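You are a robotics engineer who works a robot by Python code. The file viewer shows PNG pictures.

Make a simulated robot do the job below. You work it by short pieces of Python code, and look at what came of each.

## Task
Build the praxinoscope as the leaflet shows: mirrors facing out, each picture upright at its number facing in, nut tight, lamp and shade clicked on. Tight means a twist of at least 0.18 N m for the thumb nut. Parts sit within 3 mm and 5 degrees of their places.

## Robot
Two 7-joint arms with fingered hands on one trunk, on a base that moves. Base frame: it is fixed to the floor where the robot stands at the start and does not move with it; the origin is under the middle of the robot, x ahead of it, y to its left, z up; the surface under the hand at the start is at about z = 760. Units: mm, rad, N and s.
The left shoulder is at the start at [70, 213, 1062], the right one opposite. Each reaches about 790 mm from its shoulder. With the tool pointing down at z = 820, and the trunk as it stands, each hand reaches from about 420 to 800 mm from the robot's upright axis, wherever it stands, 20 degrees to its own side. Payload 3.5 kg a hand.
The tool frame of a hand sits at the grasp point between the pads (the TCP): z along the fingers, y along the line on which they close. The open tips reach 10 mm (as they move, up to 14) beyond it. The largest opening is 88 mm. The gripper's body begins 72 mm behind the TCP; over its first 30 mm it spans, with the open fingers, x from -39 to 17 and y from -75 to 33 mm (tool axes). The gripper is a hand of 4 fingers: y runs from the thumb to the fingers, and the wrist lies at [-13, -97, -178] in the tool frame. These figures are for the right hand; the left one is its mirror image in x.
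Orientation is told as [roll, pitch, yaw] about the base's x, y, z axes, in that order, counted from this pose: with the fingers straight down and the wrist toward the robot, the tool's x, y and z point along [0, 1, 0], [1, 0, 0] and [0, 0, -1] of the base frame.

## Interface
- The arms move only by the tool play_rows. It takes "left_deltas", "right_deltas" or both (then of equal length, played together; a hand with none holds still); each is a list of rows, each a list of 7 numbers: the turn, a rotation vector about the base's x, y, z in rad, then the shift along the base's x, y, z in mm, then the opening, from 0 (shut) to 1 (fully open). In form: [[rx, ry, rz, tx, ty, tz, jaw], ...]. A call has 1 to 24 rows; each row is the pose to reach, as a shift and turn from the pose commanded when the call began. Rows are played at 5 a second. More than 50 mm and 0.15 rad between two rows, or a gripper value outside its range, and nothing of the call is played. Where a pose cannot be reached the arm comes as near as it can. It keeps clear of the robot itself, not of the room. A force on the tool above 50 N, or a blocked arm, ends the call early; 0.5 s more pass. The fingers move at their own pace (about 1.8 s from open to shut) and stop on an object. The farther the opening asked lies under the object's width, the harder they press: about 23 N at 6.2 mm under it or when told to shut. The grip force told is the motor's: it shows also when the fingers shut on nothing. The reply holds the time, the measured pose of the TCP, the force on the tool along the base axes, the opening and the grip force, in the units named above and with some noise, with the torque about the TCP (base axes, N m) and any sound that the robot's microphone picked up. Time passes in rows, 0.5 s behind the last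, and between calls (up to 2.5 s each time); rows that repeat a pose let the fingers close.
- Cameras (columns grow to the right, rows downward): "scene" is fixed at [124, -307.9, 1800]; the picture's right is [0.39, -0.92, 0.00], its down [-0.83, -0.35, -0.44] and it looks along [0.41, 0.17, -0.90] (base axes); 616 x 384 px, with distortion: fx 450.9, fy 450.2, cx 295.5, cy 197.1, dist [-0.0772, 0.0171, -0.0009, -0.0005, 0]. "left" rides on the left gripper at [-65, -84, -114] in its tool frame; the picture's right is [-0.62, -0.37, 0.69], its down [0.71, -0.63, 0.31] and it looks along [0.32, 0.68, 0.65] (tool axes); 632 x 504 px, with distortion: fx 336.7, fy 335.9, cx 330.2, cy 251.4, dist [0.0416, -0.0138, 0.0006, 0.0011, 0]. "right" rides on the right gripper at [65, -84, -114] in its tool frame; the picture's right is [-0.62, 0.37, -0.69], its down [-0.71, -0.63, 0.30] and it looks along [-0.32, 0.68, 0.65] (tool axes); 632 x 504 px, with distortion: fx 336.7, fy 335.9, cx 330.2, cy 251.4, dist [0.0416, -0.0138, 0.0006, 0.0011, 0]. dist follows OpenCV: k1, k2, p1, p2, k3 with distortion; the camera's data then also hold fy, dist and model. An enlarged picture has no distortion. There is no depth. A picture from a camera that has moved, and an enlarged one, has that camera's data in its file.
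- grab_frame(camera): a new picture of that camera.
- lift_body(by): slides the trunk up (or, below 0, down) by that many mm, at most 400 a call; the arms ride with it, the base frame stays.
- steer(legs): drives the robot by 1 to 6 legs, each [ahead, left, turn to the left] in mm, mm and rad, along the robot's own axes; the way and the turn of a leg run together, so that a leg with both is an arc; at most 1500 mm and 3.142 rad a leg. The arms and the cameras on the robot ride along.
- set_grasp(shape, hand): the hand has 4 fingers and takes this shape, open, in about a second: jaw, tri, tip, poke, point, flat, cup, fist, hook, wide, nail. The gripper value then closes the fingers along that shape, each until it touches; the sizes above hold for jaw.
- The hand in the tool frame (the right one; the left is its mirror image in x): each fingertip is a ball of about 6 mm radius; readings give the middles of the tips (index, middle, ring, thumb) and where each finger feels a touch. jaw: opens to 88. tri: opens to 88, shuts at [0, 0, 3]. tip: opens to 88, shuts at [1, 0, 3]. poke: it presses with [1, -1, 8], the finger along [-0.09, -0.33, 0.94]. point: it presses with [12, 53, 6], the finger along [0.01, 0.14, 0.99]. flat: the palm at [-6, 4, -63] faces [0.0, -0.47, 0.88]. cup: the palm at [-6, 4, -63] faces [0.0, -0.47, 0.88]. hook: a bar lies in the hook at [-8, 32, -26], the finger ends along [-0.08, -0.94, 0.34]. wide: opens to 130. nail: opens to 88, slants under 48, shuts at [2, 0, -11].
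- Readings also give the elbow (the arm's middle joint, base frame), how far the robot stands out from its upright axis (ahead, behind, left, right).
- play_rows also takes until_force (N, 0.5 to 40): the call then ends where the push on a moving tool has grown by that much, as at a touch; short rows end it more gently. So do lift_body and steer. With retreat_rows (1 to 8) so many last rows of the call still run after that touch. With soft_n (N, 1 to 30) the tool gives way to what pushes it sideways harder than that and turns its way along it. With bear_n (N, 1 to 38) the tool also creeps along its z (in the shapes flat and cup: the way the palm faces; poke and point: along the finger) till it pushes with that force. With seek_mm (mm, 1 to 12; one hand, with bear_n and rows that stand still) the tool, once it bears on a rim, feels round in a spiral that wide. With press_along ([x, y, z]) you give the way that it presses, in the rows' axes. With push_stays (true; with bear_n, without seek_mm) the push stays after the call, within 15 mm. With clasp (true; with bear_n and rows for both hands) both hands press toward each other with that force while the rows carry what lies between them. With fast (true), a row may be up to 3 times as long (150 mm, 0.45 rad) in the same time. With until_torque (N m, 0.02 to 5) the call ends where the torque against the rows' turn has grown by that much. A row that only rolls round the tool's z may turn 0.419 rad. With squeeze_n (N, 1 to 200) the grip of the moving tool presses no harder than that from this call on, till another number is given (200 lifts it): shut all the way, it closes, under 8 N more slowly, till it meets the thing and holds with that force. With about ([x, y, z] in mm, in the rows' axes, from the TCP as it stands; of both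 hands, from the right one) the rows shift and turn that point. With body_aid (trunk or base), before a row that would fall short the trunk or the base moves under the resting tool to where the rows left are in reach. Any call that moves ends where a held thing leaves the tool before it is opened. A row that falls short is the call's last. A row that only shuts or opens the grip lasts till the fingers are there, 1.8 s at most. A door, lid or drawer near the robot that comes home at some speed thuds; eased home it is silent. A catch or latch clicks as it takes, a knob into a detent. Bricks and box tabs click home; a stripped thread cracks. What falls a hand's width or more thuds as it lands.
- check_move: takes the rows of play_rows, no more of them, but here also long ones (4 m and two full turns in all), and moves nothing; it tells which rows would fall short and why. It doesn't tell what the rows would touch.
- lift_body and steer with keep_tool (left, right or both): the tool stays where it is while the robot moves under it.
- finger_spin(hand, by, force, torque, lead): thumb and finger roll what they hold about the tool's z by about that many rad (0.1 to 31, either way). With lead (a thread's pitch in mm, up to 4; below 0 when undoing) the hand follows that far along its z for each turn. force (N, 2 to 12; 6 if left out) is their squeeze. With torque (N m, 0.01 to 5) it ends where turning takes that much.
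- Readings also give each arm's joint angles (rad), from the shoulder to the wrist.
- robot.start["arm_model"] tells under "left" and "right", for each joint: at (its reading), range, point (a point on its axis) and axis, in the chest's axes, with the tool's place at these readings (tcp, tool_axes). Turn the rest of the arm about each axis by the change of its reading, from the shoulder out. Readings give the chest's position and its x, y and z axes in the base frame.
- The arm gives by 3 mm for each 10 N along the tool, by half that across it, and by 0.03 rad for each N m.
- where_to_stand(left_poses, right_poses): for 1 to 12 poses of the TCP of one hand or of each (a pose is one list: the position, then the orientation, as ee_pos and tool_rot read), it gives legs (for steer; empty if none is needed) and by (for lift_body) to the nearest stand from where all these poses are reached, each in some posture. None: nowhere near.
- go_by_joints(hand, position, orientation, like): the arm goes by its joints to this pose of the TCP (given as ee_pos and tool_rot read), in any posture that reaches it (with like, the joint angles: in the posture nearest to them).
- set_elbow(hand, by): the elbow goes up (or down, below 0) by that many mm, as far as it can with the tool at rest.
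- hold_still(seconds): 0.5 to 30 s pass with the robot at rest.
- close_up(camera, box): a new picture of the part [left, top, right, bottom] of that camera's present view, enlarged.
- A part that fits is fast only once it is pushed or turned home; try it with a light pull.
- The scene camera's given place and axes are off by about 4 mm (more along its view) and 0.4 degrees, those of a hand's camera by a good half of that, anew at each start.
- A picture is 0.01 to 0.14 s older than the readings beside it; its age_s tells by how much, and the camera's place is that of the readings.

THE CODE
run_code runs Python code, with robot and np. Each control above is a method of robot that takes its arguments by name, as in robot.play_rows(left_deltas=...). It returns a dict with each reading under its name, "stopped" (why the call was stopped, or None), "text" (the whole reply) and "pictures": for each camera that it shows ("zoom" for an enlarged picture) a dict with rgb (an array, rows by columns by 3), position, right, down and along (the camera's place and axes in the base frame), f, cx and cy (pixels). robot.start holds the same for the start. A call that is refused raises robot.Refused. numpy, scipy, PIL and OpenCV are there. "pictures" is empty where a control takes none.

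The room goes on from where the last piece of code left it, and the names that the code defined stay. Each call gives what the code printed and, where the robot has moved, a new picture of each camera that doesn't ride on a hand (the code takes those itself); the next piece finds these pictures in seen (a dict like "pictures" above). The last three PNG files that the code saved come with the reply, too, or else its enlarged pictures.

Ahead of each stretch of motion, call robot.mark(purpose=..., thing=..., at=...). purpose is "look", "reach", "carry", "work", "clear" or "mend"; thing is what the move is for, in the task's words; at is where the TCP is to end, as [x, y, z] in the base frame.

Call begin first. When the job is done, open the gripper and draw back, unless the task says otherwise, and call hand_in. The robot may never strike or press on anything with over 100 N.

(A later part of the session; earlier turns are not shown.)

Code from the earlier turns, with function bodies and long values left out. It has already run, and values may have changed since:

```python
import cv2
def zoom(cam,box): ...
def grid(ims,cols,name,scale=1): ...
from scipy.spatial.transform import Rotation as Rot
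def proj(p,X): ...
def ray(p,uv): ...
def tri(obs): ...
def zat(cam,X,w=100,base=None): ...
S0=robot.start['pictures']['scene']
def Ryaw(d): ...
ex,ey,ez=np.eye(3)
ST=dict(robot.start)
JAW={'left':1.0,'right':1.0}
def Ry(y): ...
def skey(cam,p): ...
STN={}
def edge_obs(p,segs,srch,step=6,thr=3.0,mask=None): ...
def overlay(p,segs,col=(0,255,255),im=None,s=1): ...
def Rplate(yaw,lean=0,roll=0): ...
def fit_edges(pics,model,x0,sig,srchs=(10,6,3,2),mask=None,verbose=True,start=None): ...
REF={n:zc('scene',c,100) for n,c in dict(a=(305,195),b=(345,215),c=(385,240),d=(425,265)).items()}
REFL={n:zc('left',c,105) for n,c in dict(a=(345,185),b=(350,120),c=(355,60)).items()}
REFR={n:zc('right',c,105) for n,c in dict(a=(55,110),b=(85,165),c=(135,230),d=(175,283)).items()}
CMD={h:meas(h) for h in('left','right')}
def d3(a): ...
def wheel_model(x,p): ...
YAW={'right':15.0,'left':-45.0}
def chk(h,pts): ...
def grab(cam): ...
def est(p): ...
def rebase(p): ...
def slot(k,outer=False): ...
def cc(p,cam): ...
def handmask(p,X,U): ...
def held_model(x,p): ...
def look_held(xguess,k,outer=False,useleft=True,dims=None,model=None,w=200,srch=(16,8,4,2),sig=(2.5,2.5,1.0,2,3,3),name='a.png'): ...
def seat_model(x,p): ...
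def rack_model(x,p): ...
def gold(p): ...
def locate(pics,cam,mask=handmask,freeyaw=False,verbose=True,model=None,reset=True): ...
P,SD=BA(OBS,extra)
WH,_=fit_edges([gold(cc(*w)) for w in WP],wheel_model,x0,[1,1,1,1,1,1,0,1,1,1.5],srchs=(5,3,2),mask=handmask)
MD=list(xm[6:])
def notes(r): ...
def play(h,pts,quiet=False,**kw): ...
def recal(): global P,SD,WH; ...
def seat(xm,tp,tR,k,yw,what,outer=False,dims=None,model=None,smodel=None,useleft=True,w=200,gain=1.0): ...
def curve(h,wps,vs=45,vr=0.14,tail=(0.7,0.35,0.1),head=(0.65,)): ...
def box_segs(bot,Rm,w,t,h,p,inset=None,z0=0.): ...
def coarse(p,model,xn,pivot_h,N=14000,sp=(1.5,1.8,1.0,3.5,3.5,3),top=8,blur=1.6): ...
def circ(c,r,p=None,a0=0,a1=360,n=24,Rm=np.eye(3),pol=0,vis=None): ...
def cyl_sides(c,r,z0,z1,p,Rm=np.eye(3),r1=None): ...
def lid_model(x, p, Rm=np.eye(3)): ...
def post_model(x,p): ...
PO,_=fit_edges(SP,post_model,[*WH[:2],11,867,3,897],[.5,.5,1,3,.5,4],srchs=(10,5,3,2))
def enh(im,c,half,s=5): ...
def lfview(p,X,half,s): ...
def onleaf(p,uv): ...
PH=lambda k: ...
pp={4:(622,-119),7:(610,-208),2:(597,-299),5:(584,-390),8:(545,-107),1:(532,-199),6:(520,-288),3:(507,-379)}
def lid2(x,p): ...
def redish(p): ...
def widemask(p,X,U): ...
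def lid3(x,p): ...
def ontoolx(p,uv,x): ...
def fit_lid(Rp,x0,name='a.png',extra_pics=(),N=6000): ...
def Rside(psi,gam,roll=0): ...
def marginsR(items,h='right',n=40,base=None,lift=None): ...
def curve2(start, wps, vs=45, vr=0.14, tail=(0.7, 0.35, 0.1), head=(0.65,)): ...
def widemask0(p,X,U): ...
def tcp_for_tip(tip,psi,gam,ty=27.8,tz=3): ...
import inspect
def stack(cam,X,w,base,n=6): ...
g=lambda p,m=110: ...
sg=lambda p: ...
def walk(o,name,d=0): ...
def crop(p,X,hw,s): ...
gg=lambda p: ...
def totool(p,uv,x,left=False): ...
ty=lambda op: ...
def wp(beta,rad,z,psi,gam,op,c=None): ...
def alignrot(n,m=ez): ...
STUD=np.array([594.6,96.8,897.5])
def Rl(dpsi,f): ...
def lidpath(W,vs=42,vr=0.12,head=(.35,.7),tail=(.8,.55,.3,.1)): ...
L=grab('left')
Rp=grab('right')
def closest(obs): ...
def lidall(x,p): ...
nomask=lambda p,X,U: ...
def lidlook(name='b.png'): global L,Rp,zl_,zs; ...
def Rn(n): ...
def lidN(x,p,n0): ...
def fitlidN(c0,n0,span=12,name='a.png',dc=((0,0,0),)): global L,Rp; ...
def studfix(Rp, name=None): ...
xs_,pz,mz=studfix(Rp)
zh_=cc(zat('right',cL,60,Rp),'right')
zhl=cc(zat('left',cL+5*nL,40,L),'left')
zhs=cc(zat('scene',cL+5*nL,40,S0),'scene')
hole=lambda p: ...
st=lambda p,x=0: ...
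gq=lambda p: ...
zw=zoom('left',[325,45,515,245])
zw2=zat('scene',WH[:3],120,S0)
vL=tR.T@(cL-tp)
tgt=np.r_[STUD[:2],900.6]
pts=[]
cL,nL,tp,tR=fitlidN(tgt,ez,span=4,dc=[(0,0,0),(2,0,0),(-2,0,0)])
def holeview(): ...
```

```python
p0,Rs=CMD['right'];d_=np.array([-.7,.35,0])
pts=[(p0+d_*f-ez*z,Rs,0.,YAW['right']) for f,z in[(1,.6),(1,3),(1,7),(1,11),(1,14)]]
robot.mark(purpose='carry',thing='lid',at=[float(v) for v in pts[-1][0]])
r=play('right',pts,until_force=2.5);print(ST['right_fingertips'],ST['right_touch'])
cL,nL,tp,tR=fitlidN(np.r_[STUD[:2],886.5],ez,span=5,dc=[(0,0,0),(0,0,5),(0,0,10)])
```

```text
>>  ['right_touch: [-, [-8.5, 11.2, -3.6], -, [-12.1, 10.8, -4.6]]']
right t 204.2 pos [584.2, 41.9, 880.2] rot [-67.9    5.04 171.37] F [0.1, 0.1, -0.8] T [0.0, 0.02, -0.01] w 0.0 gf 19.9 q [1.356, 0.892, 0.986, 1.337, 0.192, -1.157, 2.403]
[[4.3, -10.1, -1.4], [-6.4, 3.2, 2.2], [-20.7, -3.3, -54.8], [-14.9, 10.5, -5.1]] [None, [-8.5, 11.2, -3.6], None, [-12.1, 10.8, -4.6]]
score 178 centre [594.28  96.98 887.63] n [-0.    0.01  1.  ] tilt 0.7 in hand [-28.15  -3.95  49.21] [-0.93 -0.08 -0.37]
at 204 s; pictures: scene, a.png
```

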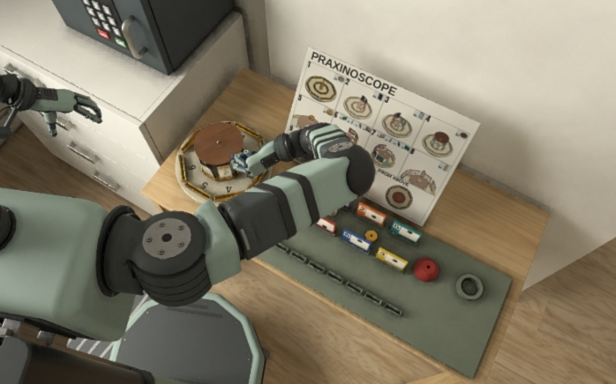

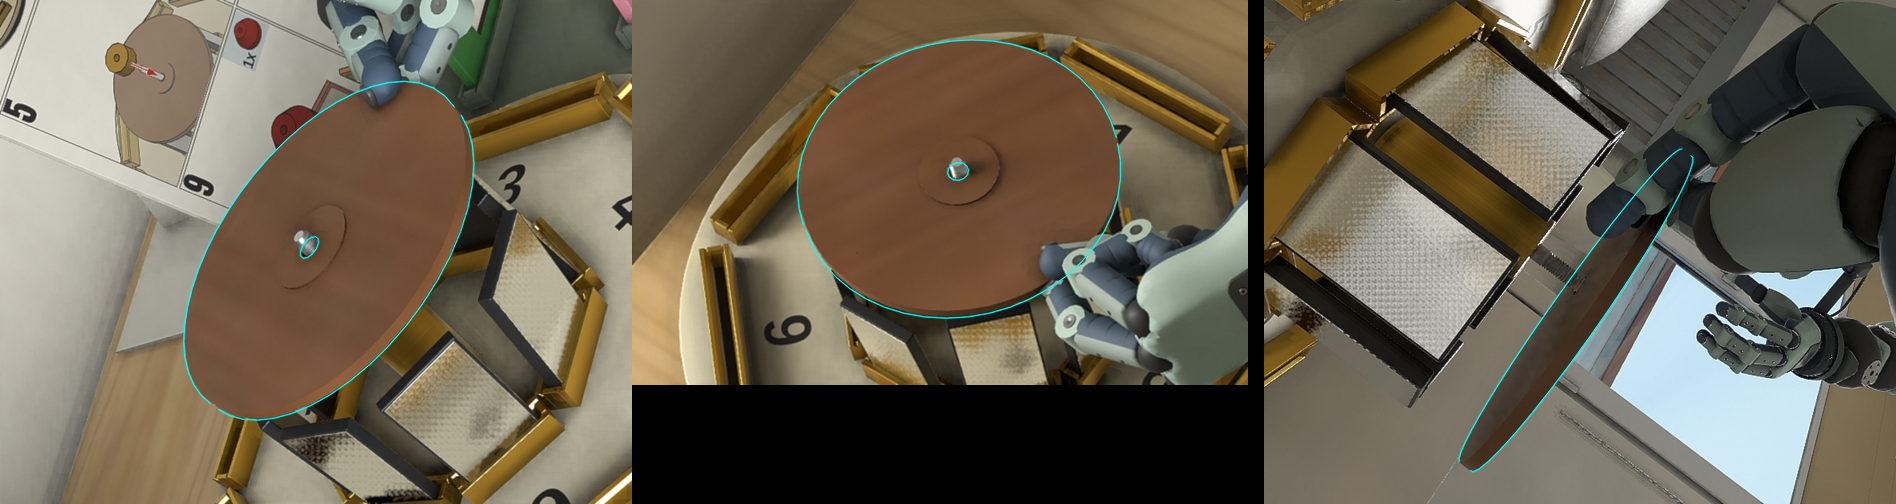

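```python
rebase(Rp);tp,tR=CMD['right']
nt=np.array([-.56,-.78,-.28]);nt/=np.linalg.norm(nt);rb=alignrot(tR@nt);print(np.degrees(np.linalg.norm(rb)))
mid0=tp+tR@np.array([-6.4,3.2,2.2]);out_=np.r_[(mid0-STUD)[:2],0];print(mid0,np.linalg.norm(out_));out_/=np.linalg.norm(out_)
def mirror_gap(X):
    dm=1e9
    for k in range(1,9):
        s,ph=slot(k,False);d=Ryaw(-ph)@(X-np.r_[s[:2],836]);e=np.maximum(np.abs(d)-[2.6,19.2,30.3],0);dm=min(dm,np.linalg.norm(e))
    return dm
pts=[]
for f,op,ret,dz in[(.14,0,0,0),(.31,0,0,0),(.49,0,0,0),(.67,.06,0,0),(.85,.13,0,0),(1,.2,0.5,0),(1,.26,3,0),(1,.28,8,0),(1,.28,14,-1),(1,.28,22,0)]:
    R_=Rot.from_rotvec(rb*f).as_matrix()@tR;y=np.interp(op,[0,.05,1],[3.2+2*f,8.3,50]);p_=mid0+out_*ret+ez*dz-R_@np.array([-6.6,y,2.6]);pts.append((p_,R_,op,YAW['right']))
    pp_=[((-6.6,y,2.6),6),((-6.6,y+11.5,-6.5),7),((7,y-1,2.6),6),((7,y+9,-9.5),7),((7,25+y*.45,-31),8)]
    print(f,op,[round(mirror_gap(p_+R_@np.array(q))-r_,1) for q,r_ in pp_])
print(chk('right',pts),MD)
```

```text
46.26777735382039
[579.67  46.86 884.66] 52.121163899028026
0.14 0 [np.float64(12.4), np.float64(13.0), np.float64(0.4), np.float64(8.2), np.float64(28.7)]
0.31 0 [np.float64(12.4), np.float64(11.5), np.float64(1.0), np.float64(7.9), np.float64(27.6)]
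0.49 0 [np.float64(12.4), np.float64(9.9), np.float64(1.9), np.float64(7.6), np.float64(26.5)]
0.67 0.06 [np.float64(12.4), np.float64(8.3), np.float64(3.1), np.float64(7.5), np.float64(25.7)]
0.85 0.13 [np.float64(12.4), np.float64(6.9), np.float64(4.4), np.float64(7.5), np.float64(25.4)]
1 0.2 [np.float64(12.4), np.float64(6.0), np.float64(5.7), np.float64(8.1), np.float64(25.9)]
1 0.26 [np.float64(12.4), np.float64(7.1), np.float64(6.4), np.float64(10.3), np.float64(28.5)]
1 0.28 [np.float64(12.8), np.float64(10.3), np.float64(8.9), np.float64(14.9), np.float64(33.4)]
1 0.28 [np.float64(13.9), np.float64(14.4), np.float64(12.6), np.float64(20.4), np.float64(39.1)]
1 0.28 [np.float64(19.5), np.float64(21.9), np.float64(20.0), np.float64(28.3), np.float64(47.0)]
every row is in reach [np.float64(31.25283761224429), np.float64(5.183473388383793), np.float64(60.82694942563589), np.float64(0.5748955719113527)]
at 204 s; pictures: scene
```

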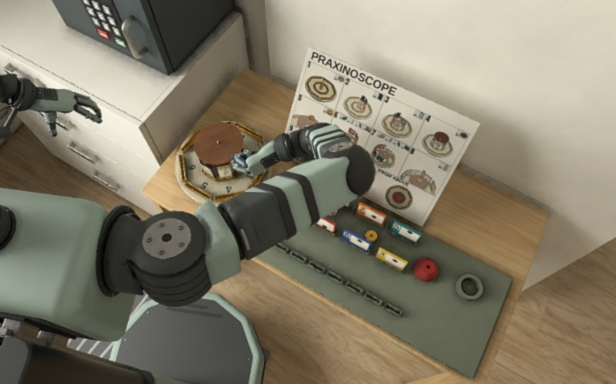

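```python
robot.mark(purpose='clear',thing='lid',at=[float(v) for v in pts[-1][0]])
r=play('right',pts,squeeze_n=4);print(r['stopped'],ST['right_fingertips'],ST['right_touch'])
cL,nL,tp,tR=fitlidN(np.r_[STUD[:2],868],ez,span=6,dc=[(0,0,0),(0,0,6),(0,0,14)])
```

```text
right t 206.7 pos [588.5, 19.2, 894.9] rot [-63.66  51.11 173.72] F [-0.2, 0.0, 1.6] T [0.03, 0.03, -0.01] w 23.6 gf 0.0 q [1.686, 1.148, 0.747, 1.883, 0.223, -0.349, 1.843]
None [[8.0, 17.7, 4.3], [-7.6, 18.6, 2.9], [-21.0, -5.6, -46.3], [0.7, -18.3, 2.9]] [None, [-8.5, 11.2, -3.6], None, [-12.1, 10.8, -4.6]]
score 118 centre [595.15  95.9  867.13] n [0.01 0.01 1.  ] tilt 0.6 in hand [-20.21  22.32  75.15] [-0.56 -0.78 -0.27]
at 207 s; pictures: scene, a.png
```

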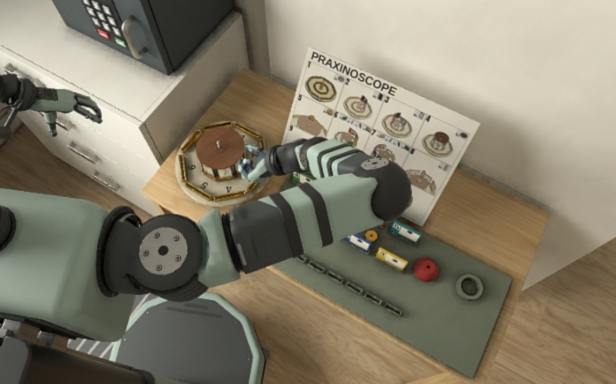

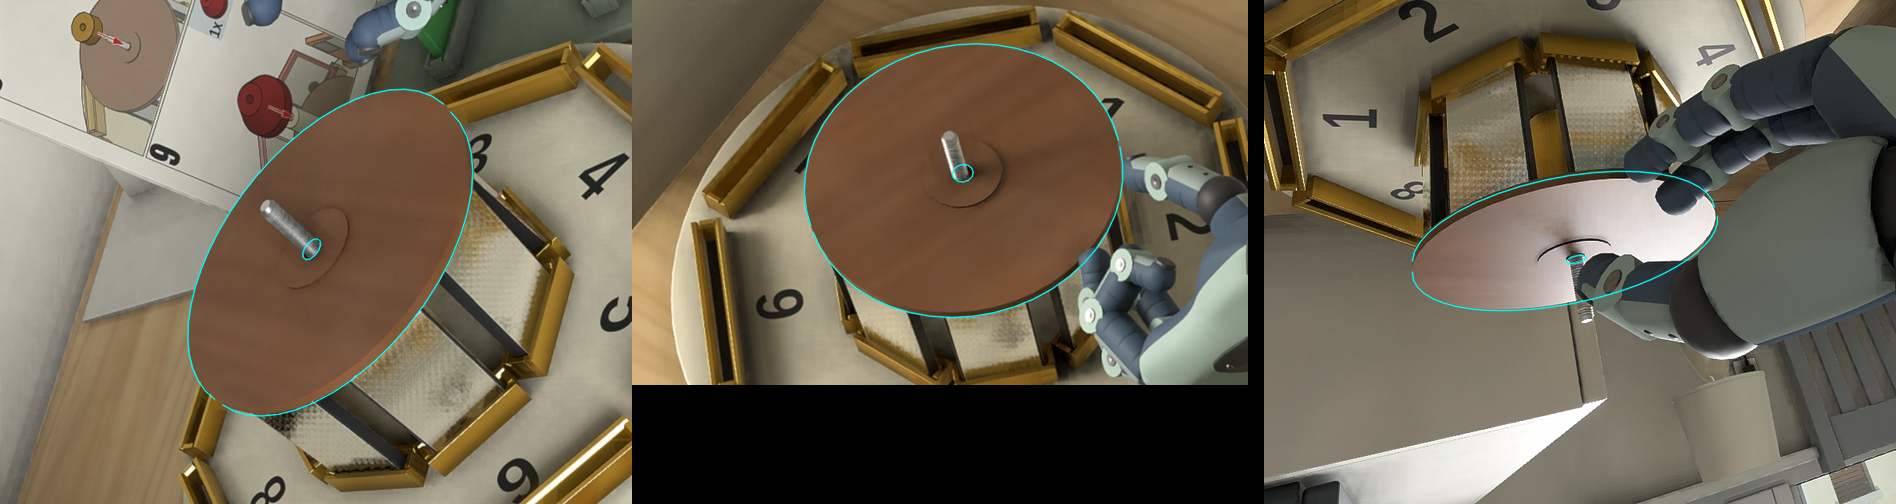

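```python
zw=zoom('left',[325,45,515,245]);xw=locate([zw],'left',mask=nomask,freeyaw=True)
tp,tR=est(Rp);Xr=tp+tR@[-25,5,-42]
L=grab('left');print(proj(L,[Xr]))
za=cc(zat('left',Xr,100,L),'left');zb=cc(zat('scene',Xr,60,S0),'scene')
def marks(p,Xs):
    im=(np.clip(p['rgb']/220.,0,1)**0.75*255).astype(np.uint8).copy()
    for X in Xs:
        u=proj(p,[X])[0];cv2.circle(im,(int(u[0]),int(u[1])),3,(255,0,0),-1)
    return im
Xs=[tp+tR@np.array(f) for f in ST['right_fingertips']]
grid([marks(za,Xs),marks(zb,Xs)],2,'b.png')
print(REF.keys(),REFL.keys(),REFR.keys(),{k:np.round(v,1) for k,v in P.items() if k[0]=='b' or k in('nut','lamp','shade')})
```

```text
fit [ 0.14  0.41  0.36 -0.02  0.    0.04 -0.05] sd [0.47 0.45 0.51 0.06 0.07 0.08 0.15] n 233 med 0.16
[[392.51   1.52]]
dict_keys(['a', 'b', 'c', 'd']) dict_keys(['a', 'b', 'c']) dict_keys(['a', 'b', 'c', 'd']) {'b2': array([ 595.3, -309. ,  805.5]), 'b3': array([ 505.5, -389.5,  813.8]), 'b4': array([ 620.4, -126.7,  818.6]), 'b5': array([ 582.8, -400.1,  820.4]), 'b6': array([ 518.1, -298.3,  818.6]), 'b7': array([ 608. , -217.8,  813.6]), 'b8': array([ 543.1, -116. ,  805.6]), 'nut': array([ 556.1, -319.4,  783.7]), 'shade': array([ 527.7, -467.4,  795.9])}
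at 207 s; pictures: b.png
```

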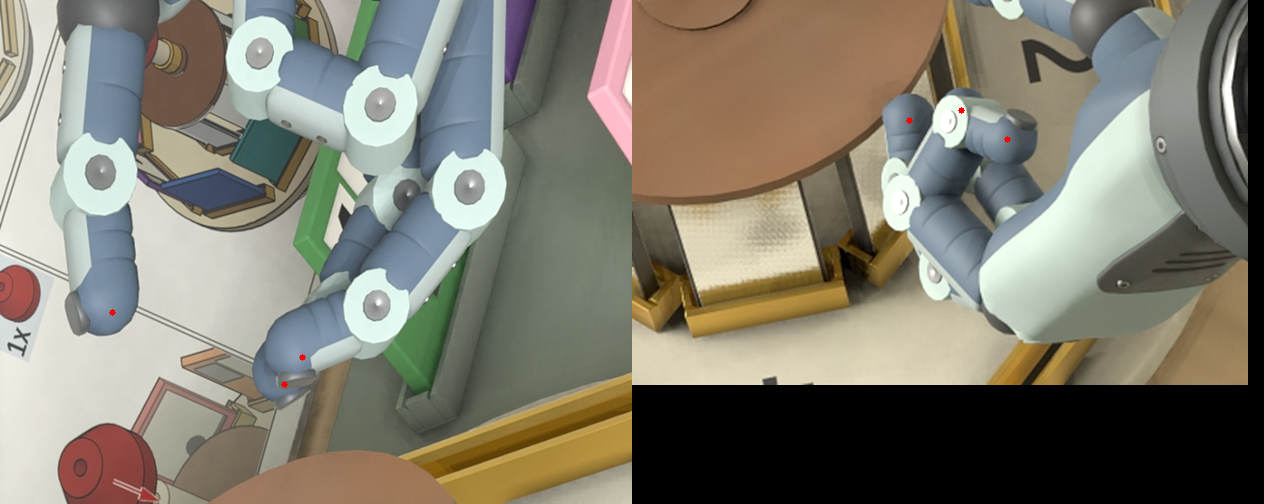

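```python
for lab,ua,ub in[('ring DIP',(260,53),(950-632,121)),('ring PIP',(381,103),(903-632,203)),('mid PIP',(469,187),(935-632,275))]:
    X,e=tri([(za,ua),(zb,ub)]);print(lab,tR.T@(X-tp),np.round(e,2))
def toplane(p,uv,x):
    d=tR.T@ray(p,uv)[0];o=tR.T@(p['position']-tp);return o+d*(x-o[0])/d[0]
for lab,uv,x in[('mid DIP',(377,305),-14),('thumb IP',(101,172),-8),('mid PIP',(469,187),-17)]: print(lab,toplane(za,uv,x))
ims=[REF['a']['rgb'],REF['b']['rgb'],REF['c']['rgb']]+[REFR[k]['rgb'] for k in 'abc']+[REFL[k]['rgb'] for k in 'abc']
grid(ims,3,'b.png');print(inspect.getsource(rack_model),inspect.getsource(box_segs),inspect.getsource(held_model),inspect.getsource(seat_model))
```

```text
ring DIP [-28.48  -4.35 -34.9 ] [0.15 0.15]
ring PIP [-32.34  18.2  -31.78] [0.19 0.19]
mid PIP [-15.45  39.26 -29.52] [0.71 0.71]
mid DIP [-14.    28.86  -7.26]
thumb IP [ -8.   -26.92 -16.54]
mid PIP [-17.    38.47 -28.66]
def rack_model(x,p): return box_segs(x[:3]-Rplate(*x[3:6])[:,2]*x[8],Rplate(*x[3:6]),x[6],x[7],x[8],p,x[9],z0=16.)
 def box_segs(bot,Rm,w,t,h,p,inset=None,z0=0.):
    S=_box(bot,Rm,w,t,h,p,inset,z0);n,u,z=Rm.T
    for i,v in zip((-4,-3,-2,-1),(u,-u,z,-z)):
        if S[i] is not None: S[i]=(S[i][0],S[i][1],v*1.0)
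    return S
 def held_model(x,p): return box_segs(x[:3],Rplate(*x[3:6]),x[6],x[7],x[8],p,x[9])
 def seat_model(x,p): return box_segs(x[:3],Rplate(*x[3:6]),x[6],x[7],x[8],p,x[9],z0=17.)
at 207 s; pictures: b.png
```

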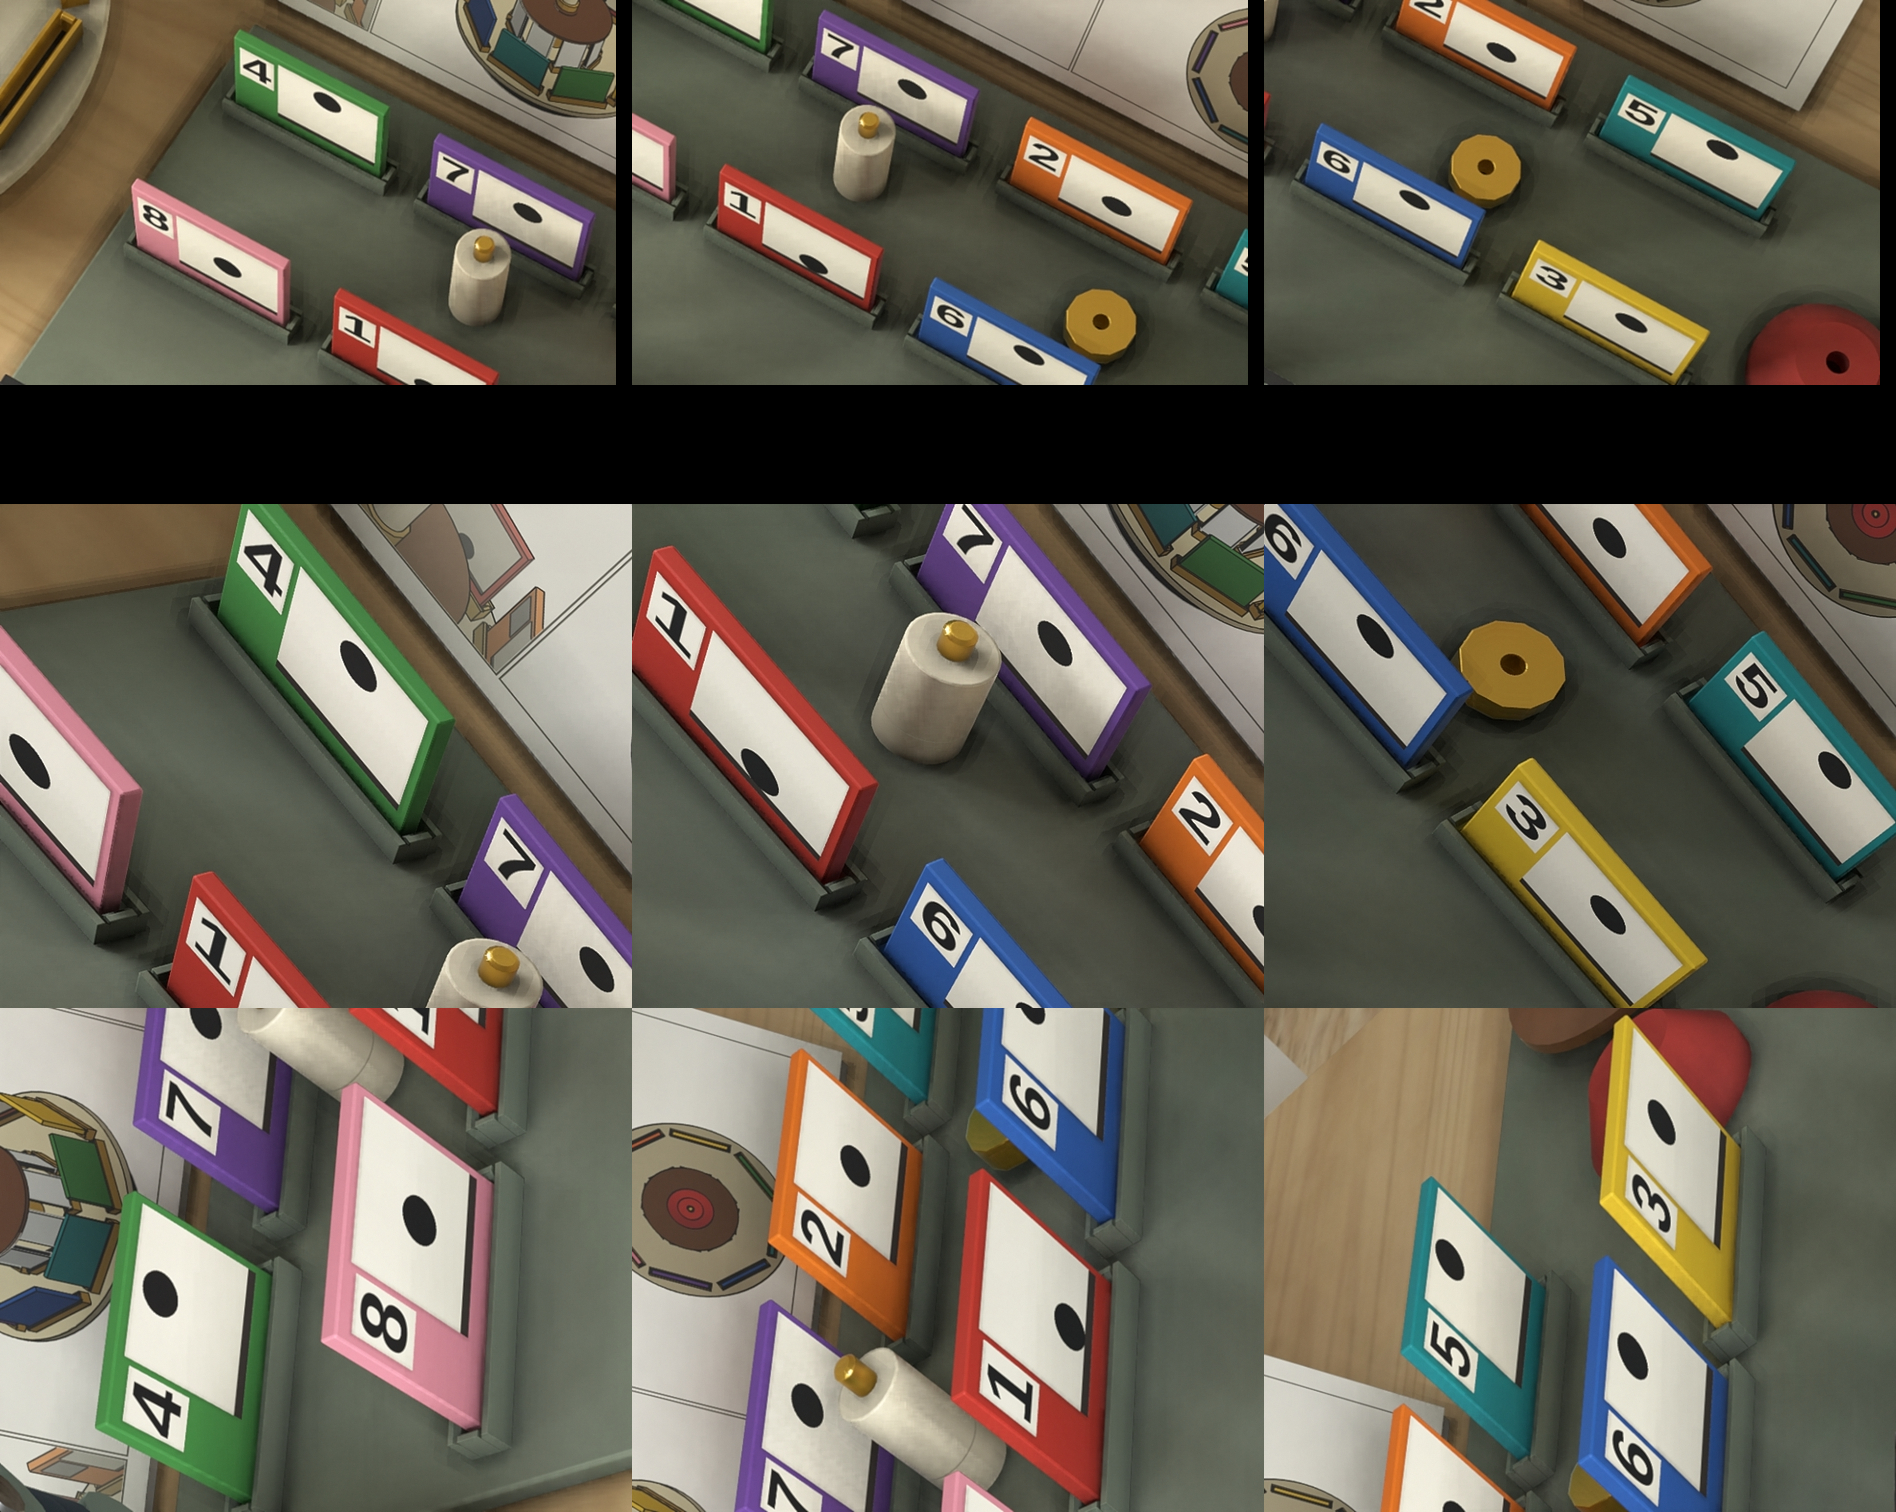

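```python
cR=cc(REFR['a'],'right');cS=cc(REF['a'],'scene');cLf=cc(REFL['a'],'left')
# picture 4 corner points by hand: top-face corners and white field corners
for lab,obs in [('top front right',[(cR,(436,722-504)),(cS,(384,114))]),('white TR',[(cR,(428,730-504)),(cS,(381,118)),(cLf,(139,1205-1008))]),('white TL',[(cR,(301,568-504)),(cS,(278,61)),(cLf,(131,1354-1008))]),('white BL',[(cR,(279,658-504)),(cS,(278,111)),(cLf,(234,1416-1008))]),('num TL',[(cR,(249,508-504)),(cS,(239,42)),(cLf,(122,1428-1008))]),('num BR',[(cR,(281,613-504)),(cS,(274,91)),(cLf,(186,1390-1008))])]:
    X,e=tri(obs);print(lab,np.round(X,1),np.round(Ryaw(7.9)@(X-[622,-119,826]),1),np.round(e,1))
```

```text
top front right [ 617.2 -152.1  831.4] [ -0.3 -33.4   5.4] [0.3 0.3]
white TR [ 618.  -150.6  826.7] [  0.4 -31.9   0.7] [1.4 0.4 1.7]
white TL [ 623.9 -104.1  827.3] [-0.2 15.1  1.3] [0.1 1.4 1.4]
white BL [ 624.1 -104.   787. ] [  0.   15.2 -39. ] [0.4 0.1 0.3]
num TL [628.  -85.1 824.6] [ 1.3 34.4 -1.4] [0.4 0.6 0.2]
num BR [ 622.7 -102.8  806.5] [ -1.6  16.1 -19.5] [0.3 0.3 0. ]
at 207 s; pictures: none, as the robot has not moved
```

```python
PD=np.array([72.,5.,61.,-33.3,13.7,3.8,44.,33.,15.,5.5,24.5])
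def pic_segs(top,Rm,D,p,zvis=None):
    w,t,h,uR,uL,zT,zB,nL,nR,nT,nB=D;n,u,z=Rm.T;E=p['position'];bot=top-z*h;c=lambda a,b,d:bot+n*a*t/2+u*b*w/2+z*d
    vis={('n',a):(E-c(a,0,0))@(n*a)>0 for a in(-1,1)};vis.update({('u',b):(E-c(0,b,0))@(u*b)>0 for b in(-1,1)})
    vis[('z',0)]=(E-bot)@z<0;vis[('z',h)]=(E-top)@z>0;z0=0 if zvis is None else zvis;S=[]
    for a in(-1,1):
        for b in(-1,1): S.append((c(a,b,z0),c(a,b,h)) if vis[('n',a)]!=vis[('u',b)] else None)
    for d in(0,h):
        ok=d>0 or zvis is None
        for a in(-1,1): S.append((c(a,-1,d),c(a,1,d)) if ok and vis[('n',a)]!=vis[('z',d)] else None)
        for b in(-1,1): S.append((c(-1,b,d),c(1,b,d)) if ok and vis[('u',b)]!=vis[('z',d)] else None)
    f=lambda b,d:top-n*t/2+u*b-z*d;v=(E-top)/np.linalg.norm(E-top)
    Wt=[(f(uR,zT),f(uR,zB),u),(f(uL,nB+1),f(uL,zB),-u),(f(uR,zT),f(uL,zT),-z),(f(uR,zB),f(uL,zB),z),(f(nL,nT),f(nL,nB),-u),(f(nR,nT),f(nL,nT),-z),(f(nR,nB),f(nL,nB),z)]
    return S+[s if -v@n>0.1 else None for s in Wt]
def prack(x,p): return pic_segs(x[:3],Rplate(*x[3:6]),x[6:],p,zvis=17.)
def pheld(x,p): Rm=Rplate(*x[3:6]);return pic_segs(x[:3]+Rm[:,2]*x[8],Rm,x[6:],p)
def pseat(x,p): Rm=Rplate(*x[3:6]);return pic_segs(x[:3]+Rm[:,2]*x[8],Rm,x[6:],p,zvis=17.)
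VIEWS=[cc(REF[k],'scene') for k in 'abc']+[cc(REFR[k],'right') for k in 'abc']+[cc(REFL[k],'left') for k in 'abc']
def occl(X,E,boxes):
    # True where the line of sight from E to X passes through one of the boxes
    m=np.zeros(len(X),bool)
    for c,Rm,hs_ in boxes:
        o=Rm.T@(E-c);d=(X-E)@Rm;t1=(-hs_-o)/d;t2=(hs_-o)/d;lo=np.minimum(t1,t2).max(1);hi=np.maximum(t1,t2).min(1);m|=(lo<hi)&(lo<0.995)&(hi>0)
    return m
PX={k:np.r_[np.array([*pp[k],831.])+Ryaw(-7.9)@[2.5,1.5,0],-7.9,0,0] for k in pp}
def rackmask(k):
    bx=[(x[:3]-ez*30,Rplate(*x[3:6]),np.array([4,37.5,31.5])) for j,x in PX.items() if j!=k]+[(np.array([583,-211,797.]),np.eye(3),np.array([12,12,30.]))]
    return lambda p,X,U:occl(X,p['position'],bx)
ds=[]
for k in(4,8,2,5,1,6):
    x,_=fit_edges(VIEWS,prack,np.r_[PX[k],PD],[4,4,2,2,3,2]+[0]*11,srchs=(16,10,5),mask=rackmask(k),verbose=False)
    x,sd=fit_edges(VIEWS,prack,x,[2,2,2,2,2,2,2,1,0,2,2,2,2,2,2,2,2],srchs=(8,5,3,2),mask=rackmask(k));PX[k]=x[:6];ds.append(x[6:])
PD=np.median(ds,0);print(PD)
for k in PX:
    x,_=fit_edges(VIEWS,prack,np.r_[PX[k],PD],[4,4,2,2,3,2]+[0]*11,srchs=(14,8,4,2),mask=rackmask(k),verbose=False);PX[k]=x[:6];print(k,x[:6])
grid([overlay(p,sum([prack(np.r_[x,PD],p) for x in PX.values()],[])) for p in VIEWS[3:]],3,'a.png')
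```

```text
fit [ 624.18 -117.94  831.01   -7.87   -0.35   -0.16   69.12    5.04   61.    -32.26   13.96    2.69   43.96   31.85   15.      4.63   26.93] sd [0.1  0.12 0.19 0.12 0.26 0.2  0.22 0.19 0.13 0.23 0.24 0.28 0.14 2.   0.27 0.27] n 354 med 0.06
fit [ 546.82 -107.46  830.94   -7.57   -0.28    0.17   69.47    5.19   61.    -32.13   13.9     2.59   43.79   32.13   15.      4.49   26.67] sd [0.1  0.11 0.15 0.16 0.21 0.21 0.22 0.13 0.12 0.2  0.2  0.25 0.19 2.   0.25 0.27] n 353 med 0.1
fit [ 598.9  -300.45  831.22   -7.95   -0.43   -0.09   69.41    5.09   61.    -32.     14.16    2.59   43.9    32.13   15.      4.6    21.81] sd [0.11 0.13 0.16 0.13 0.28 0.21 0.2  0.19 0.14 0.17 0.21 0.28 0.18 2.   0.29 0.37] n 352 med 0.1
fit [ 586.51 -390.07  831.4    -7.92   -0.09   -0.13   66.84    4.97   61.    -33.43   12.74    2.69   43.66   30.73   15.      4.64   26.89] sd [0.1  0.14 0.18 0.14 0.24 0.23 0.21 0.17 0.14 0.21 0.23 0.32 0.2  2.   0.3  0.3 ] n 341 med 0.09
fit [ 534.29 -198.64  831.2    -7.95   -0.13   -0.12   69.64    4.99   61.    -32.1    14.06    2.78   43.97   32.06   15.      4.8    22.09] sd [0.07 0.09 0.13 0.09 0.18 0.18 0.19 0.1  0.12 0.15 0.19 0.24 0.12 2.   0.23 0.23] n 461 med 0.09
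fit [ 521.7  -289.65  831.33   -7.84   -0.04   -0.13   69.94    5.03   61.    -32.11   14.01    2.73   43.82   32.09   15.      4.67   26.88] sd [0.07 0.11 0.15 0.1  0.2  0.2  0.19 0.13 0.14 0.16 0.23 0.24 0.18 2.   0.25 0.25] n 498 med 0.07
[ 69.44   5.03  61.   -32.12  13.99   2.69  43.86  32.08  15.     4.64  26.78]
4 [ 624.17 -118.1   831.     -7.81   -0.21   -0.08]
7 [ 611.52 -209.21  831.12   -8.06   -0.33   -0.34]
2 [ 598.92 -300.32  831.22   -7.88   -0.29   -0.13]
5 [ 586.27 -391.32  831.46   -7.84   -0.33   -0.14]
8 [ 546.83 -107.42  830.99   -7.73   -0.19    0.01]
1 [ 534.34 -198.56  831.06   -7.92   -0.08   -0.24]
6 [ 521.72 -289.66  831.27   -7.9    -0.08   -0.23]
3 [ 509.13 -380.68  831.49   -7.9    -0.08   -0.19]
at 207 s; pictures: a.png
```

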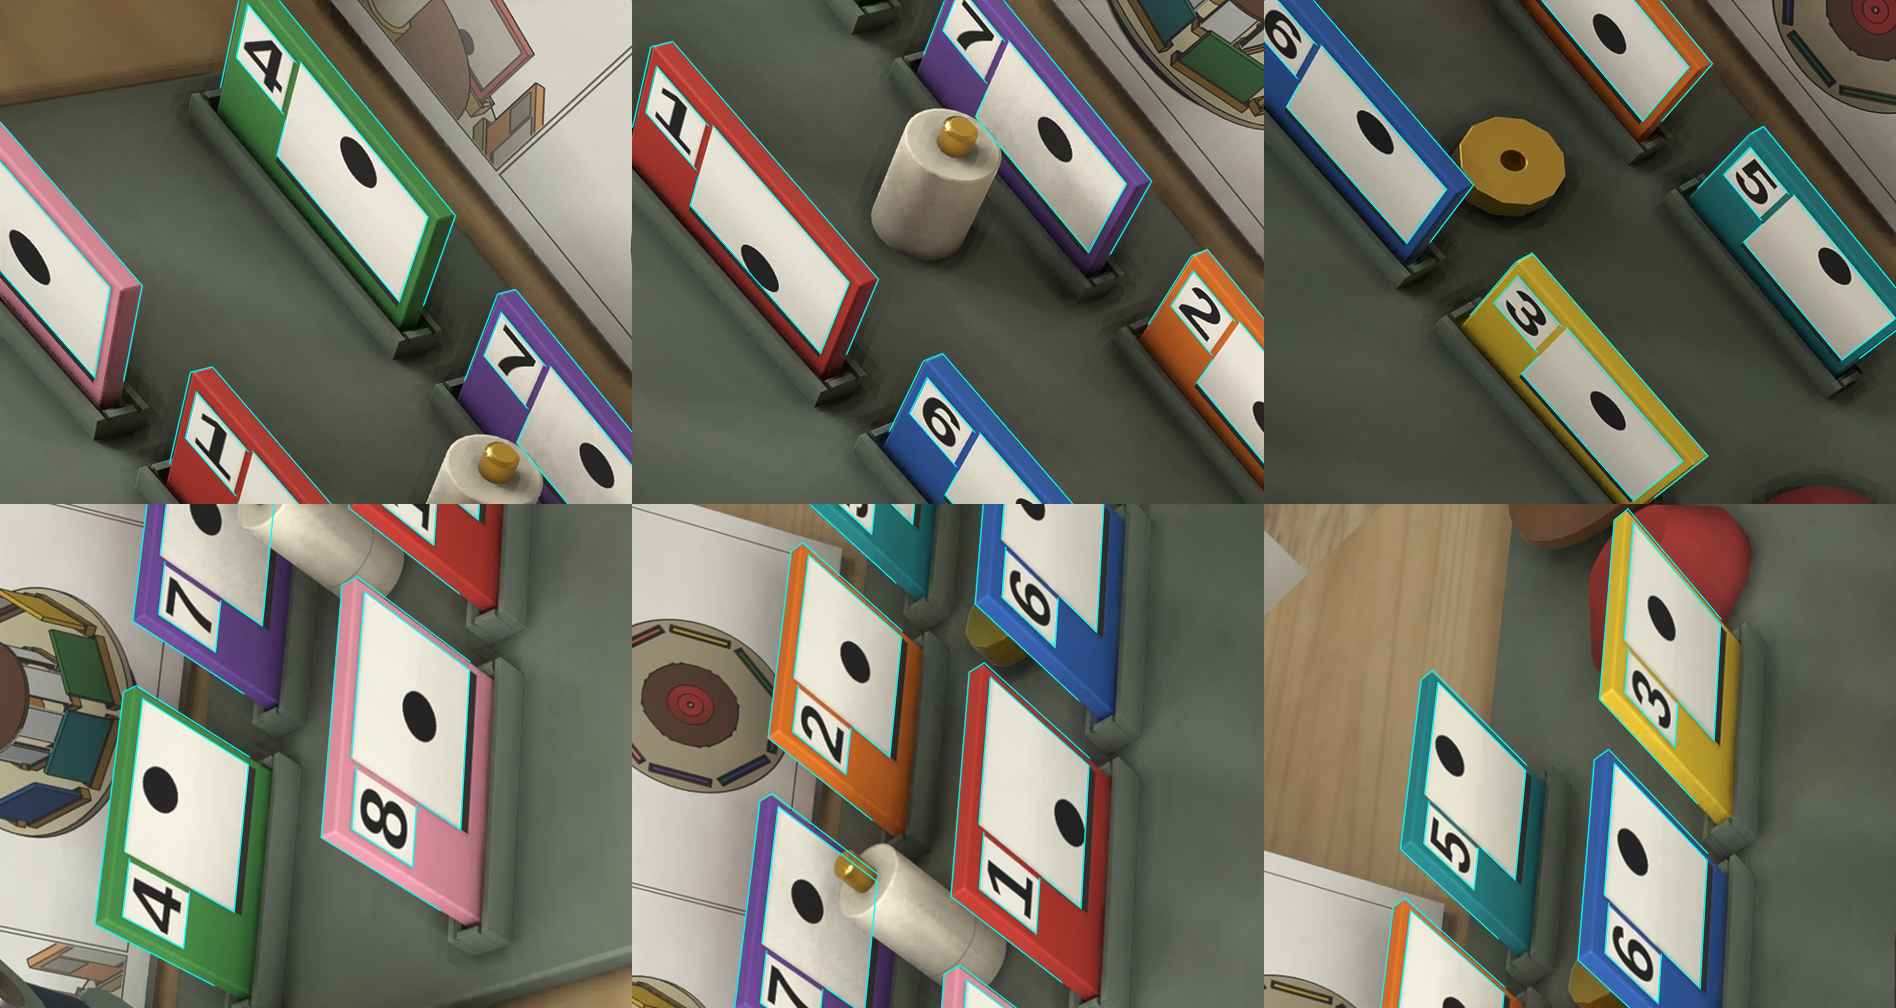

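```python
def nut_model(x,p,Rm=None):
    # top centre, yaw of a corner, corner radius, height, hole radius
    Rm=np.eye(3) if Rm is None else Rm
    c=x[:3];A=np.radians(x[3]+30*np.arange(13));U=np.c_[np.cos(A),np.sin(A),0*A]@Rm.T;X=c+U*x[4];z=Rm[:,2];S=[]
    f=[(p['position']-X[i])@(U[i]+U[i+1])>0 for i in range(12)];up=(p['position']-c)@z>0
    for i in range(12):
        S.append((X[i],X[i+1]) if (up or f[i]) else None);S.append((X[i]-z*x[5],X[i+1]-z*x[5]) if f[i] else None);S.append((X[i],X[i]-z*x[5]) if f[i]!=f[i-1] else None)
    return S+[s if up else None for s in circ(c,x[6],p,n=12,Rm=Rm,pol=1)]
zn=cc(zat('scene',[556,-318,780],40,S0),'scene');NV=[zn,cc(REF['c'],'scene'),cc(REFR['c'],'right'),cc(REFL['b'],'left')]
best=None
for yw in(0,7,15,22):
    x,sd=fit_edges(NV,nut_model,[556.3,-319.4,783.7,yw,15,12,3.2],[2,2,2,8,1.5,3,.5],srchs=(12,8,4,2),mask=rackmask(0),verbose=False);sc=sum(q[4] for p in NV for q in edge_obs(p,nut_model(x,p),1.5,mask=rackmask(0)))
    if best is None or sc>best[0]: best=(sc,x,sd)
NUT=best[1];print(best)
grid([overlay(p,nut_model(NUT,p)) for p in NV],2,'a.png')
print('to back row',(PX[2][:3]-NUT[:3])@d3(-7.9)-2.5,'to front row',-(PX[6][:3]-NUT[:3])@d3(-7.9)-2.5,'along',(PX[2][:3]-NUT[:3])@d3(82.1),(PX[6][:3]-NUT[:3])@d3(82.1))
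```

```text
(107, array([ 558.16, -319.02,  781.24,    2.89,   14.06,   10.16,    3.31]), array([0.24, 0.04, 0.55, 1.02, 0.04, 0.33, 0.06]))
to back row 35.30993580082333 to front row 37.627574052109026 along 24.124605415061165 24.071192908507562
at 207 s; pictures: a.png
```

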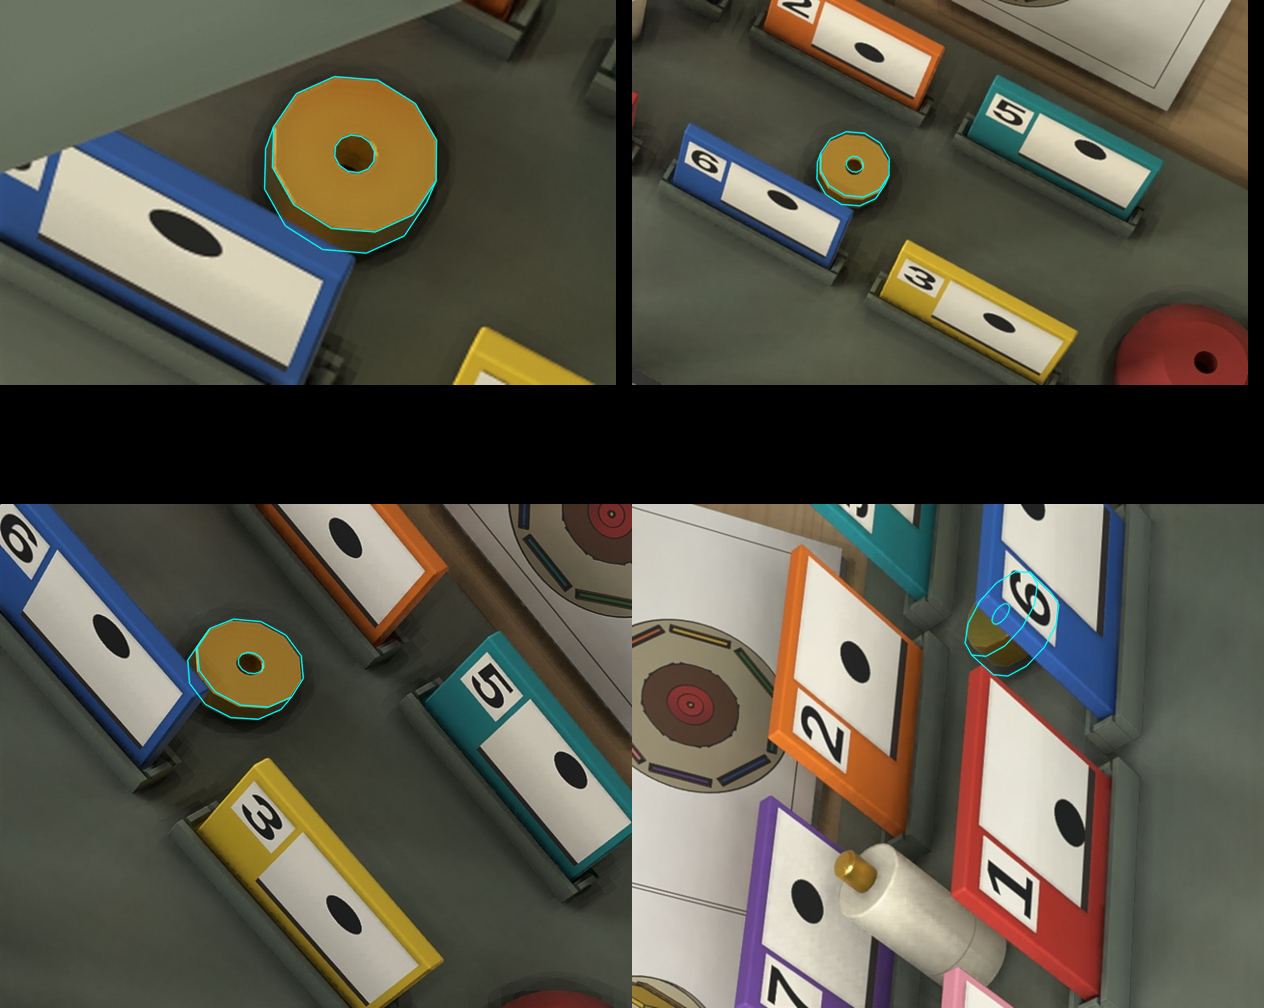

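```python
NUT[:3]=[559,-319.2,779.3]
yws=list(range(-150,151,30))
mg,q=marginsR([(np.r_[NUT[:2],778.5],Ry(y)) for y in yws]+[(np.r_[STUD[:2],890],Ry(y)) for y in yws])
for i,y in enumerate(yws): print(y,'nut',round(mg[i],2),np.round(q[i],1),'stud',round(mg[i+len(yws)],2),np.round(q[i+len(yws)],1))
zw=cc(zoom('left',[380,45,520,245]),'left');zw2=cc(zat('scene',WH[:3],120,S0),'scene')
dm=lambda x,p:circ(np.r_[WH[:2],x[1]],x[0],p,n=48)+circ(np.r_[WH[:2],x[1]-x[2]],x[0],p,n=48,vis='near')
xd,_=fit_edges([zw,zw2],dm,[124,805.4,8],[4,0,3],srchs=(14,8,4,2));grid([overlay(p,dm(xd,p)) for p in(zw,zw2)],2,'a.png')
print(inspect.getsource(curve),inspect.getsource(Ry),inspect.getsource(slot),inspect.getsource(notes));print(CMD['left'],JAW)
```

```text
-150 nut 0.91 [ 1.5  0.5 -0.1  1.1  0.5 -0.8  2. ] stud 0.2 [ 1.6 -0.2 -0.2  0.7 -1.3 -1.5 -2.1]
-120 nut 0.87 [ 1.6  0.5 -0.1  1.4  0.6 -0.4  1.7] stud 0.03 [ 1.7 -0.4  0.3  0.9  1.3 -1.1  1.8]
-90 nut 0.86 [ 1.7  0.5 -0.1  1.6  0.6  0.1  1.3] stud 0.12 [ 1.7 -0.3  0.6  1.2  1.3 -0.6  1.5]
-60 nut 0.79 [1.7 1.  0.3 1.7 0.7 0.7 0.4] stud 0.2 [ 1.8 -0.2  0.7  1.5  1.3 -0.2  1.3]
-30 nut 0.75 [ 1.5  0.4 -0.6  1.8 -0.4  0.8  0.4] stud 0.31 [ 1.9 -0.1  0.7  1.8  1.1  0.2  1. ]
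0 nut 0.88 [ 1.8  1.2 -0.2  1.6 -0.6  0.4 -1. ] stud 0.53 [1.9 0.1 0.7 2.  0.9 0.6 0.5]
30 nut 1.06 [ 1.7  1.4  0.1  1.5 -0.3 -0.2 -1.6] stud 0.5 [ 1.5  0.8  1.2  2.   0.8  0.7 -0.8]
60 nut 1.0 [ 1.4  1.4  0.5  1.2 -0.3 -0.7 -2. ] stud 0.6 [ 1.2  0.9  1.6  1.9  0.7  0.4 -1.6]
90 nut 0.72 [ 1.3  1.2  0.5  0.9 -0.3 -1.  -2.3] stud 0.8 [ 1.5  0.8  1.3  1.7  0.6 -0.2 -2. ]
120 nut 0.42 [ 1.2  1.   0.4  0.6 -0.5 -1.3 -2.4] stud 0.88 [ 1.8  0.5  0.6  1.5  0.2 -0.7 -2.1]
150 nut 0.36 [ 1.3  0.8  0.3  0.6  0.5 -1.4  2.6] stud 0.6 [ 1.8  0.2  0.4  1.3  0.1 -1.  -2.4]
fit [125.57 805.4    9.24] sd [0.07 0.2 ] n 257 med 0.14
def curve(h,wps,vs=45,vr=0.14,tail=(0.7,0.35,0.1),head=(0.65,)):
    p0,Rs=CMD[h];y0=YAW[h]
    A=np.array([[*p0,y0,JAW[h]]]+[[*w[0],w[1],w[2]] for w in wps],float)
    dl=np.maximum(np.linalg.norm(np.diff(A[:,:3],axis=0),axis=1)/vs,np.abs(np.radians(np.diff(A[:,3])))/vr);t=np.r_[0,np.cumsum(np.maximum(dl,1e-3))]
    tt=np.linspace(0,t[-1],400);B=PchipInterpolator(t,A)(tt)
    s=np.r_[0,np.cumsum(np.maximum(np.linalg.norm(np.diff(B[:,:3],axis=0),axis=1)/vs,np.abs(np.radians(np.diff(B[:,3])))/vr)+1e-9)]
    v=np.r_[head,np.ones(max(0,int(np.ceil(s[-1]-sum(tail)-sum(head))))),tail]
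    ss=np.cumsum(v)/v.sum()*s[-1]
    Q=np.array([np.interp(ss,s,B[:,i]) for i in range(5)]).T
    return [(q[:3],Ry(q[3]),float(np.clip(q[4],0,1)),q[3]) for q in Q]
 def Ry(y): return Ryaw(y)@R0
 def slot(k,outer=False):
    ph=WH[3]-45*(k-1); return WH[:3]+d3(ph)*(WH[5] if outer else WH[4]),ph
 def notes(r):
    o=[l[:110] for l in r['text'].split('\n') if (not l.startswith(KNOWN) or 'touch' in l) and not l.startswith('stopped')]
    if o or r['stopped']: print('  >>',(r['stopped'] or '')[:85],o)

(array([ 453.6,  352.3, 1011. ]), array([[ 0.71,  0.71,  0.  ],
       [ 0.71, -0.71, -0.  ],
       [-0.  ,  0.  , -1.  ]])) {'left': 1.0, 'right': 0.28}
at 207 s; pictures: a.png
```

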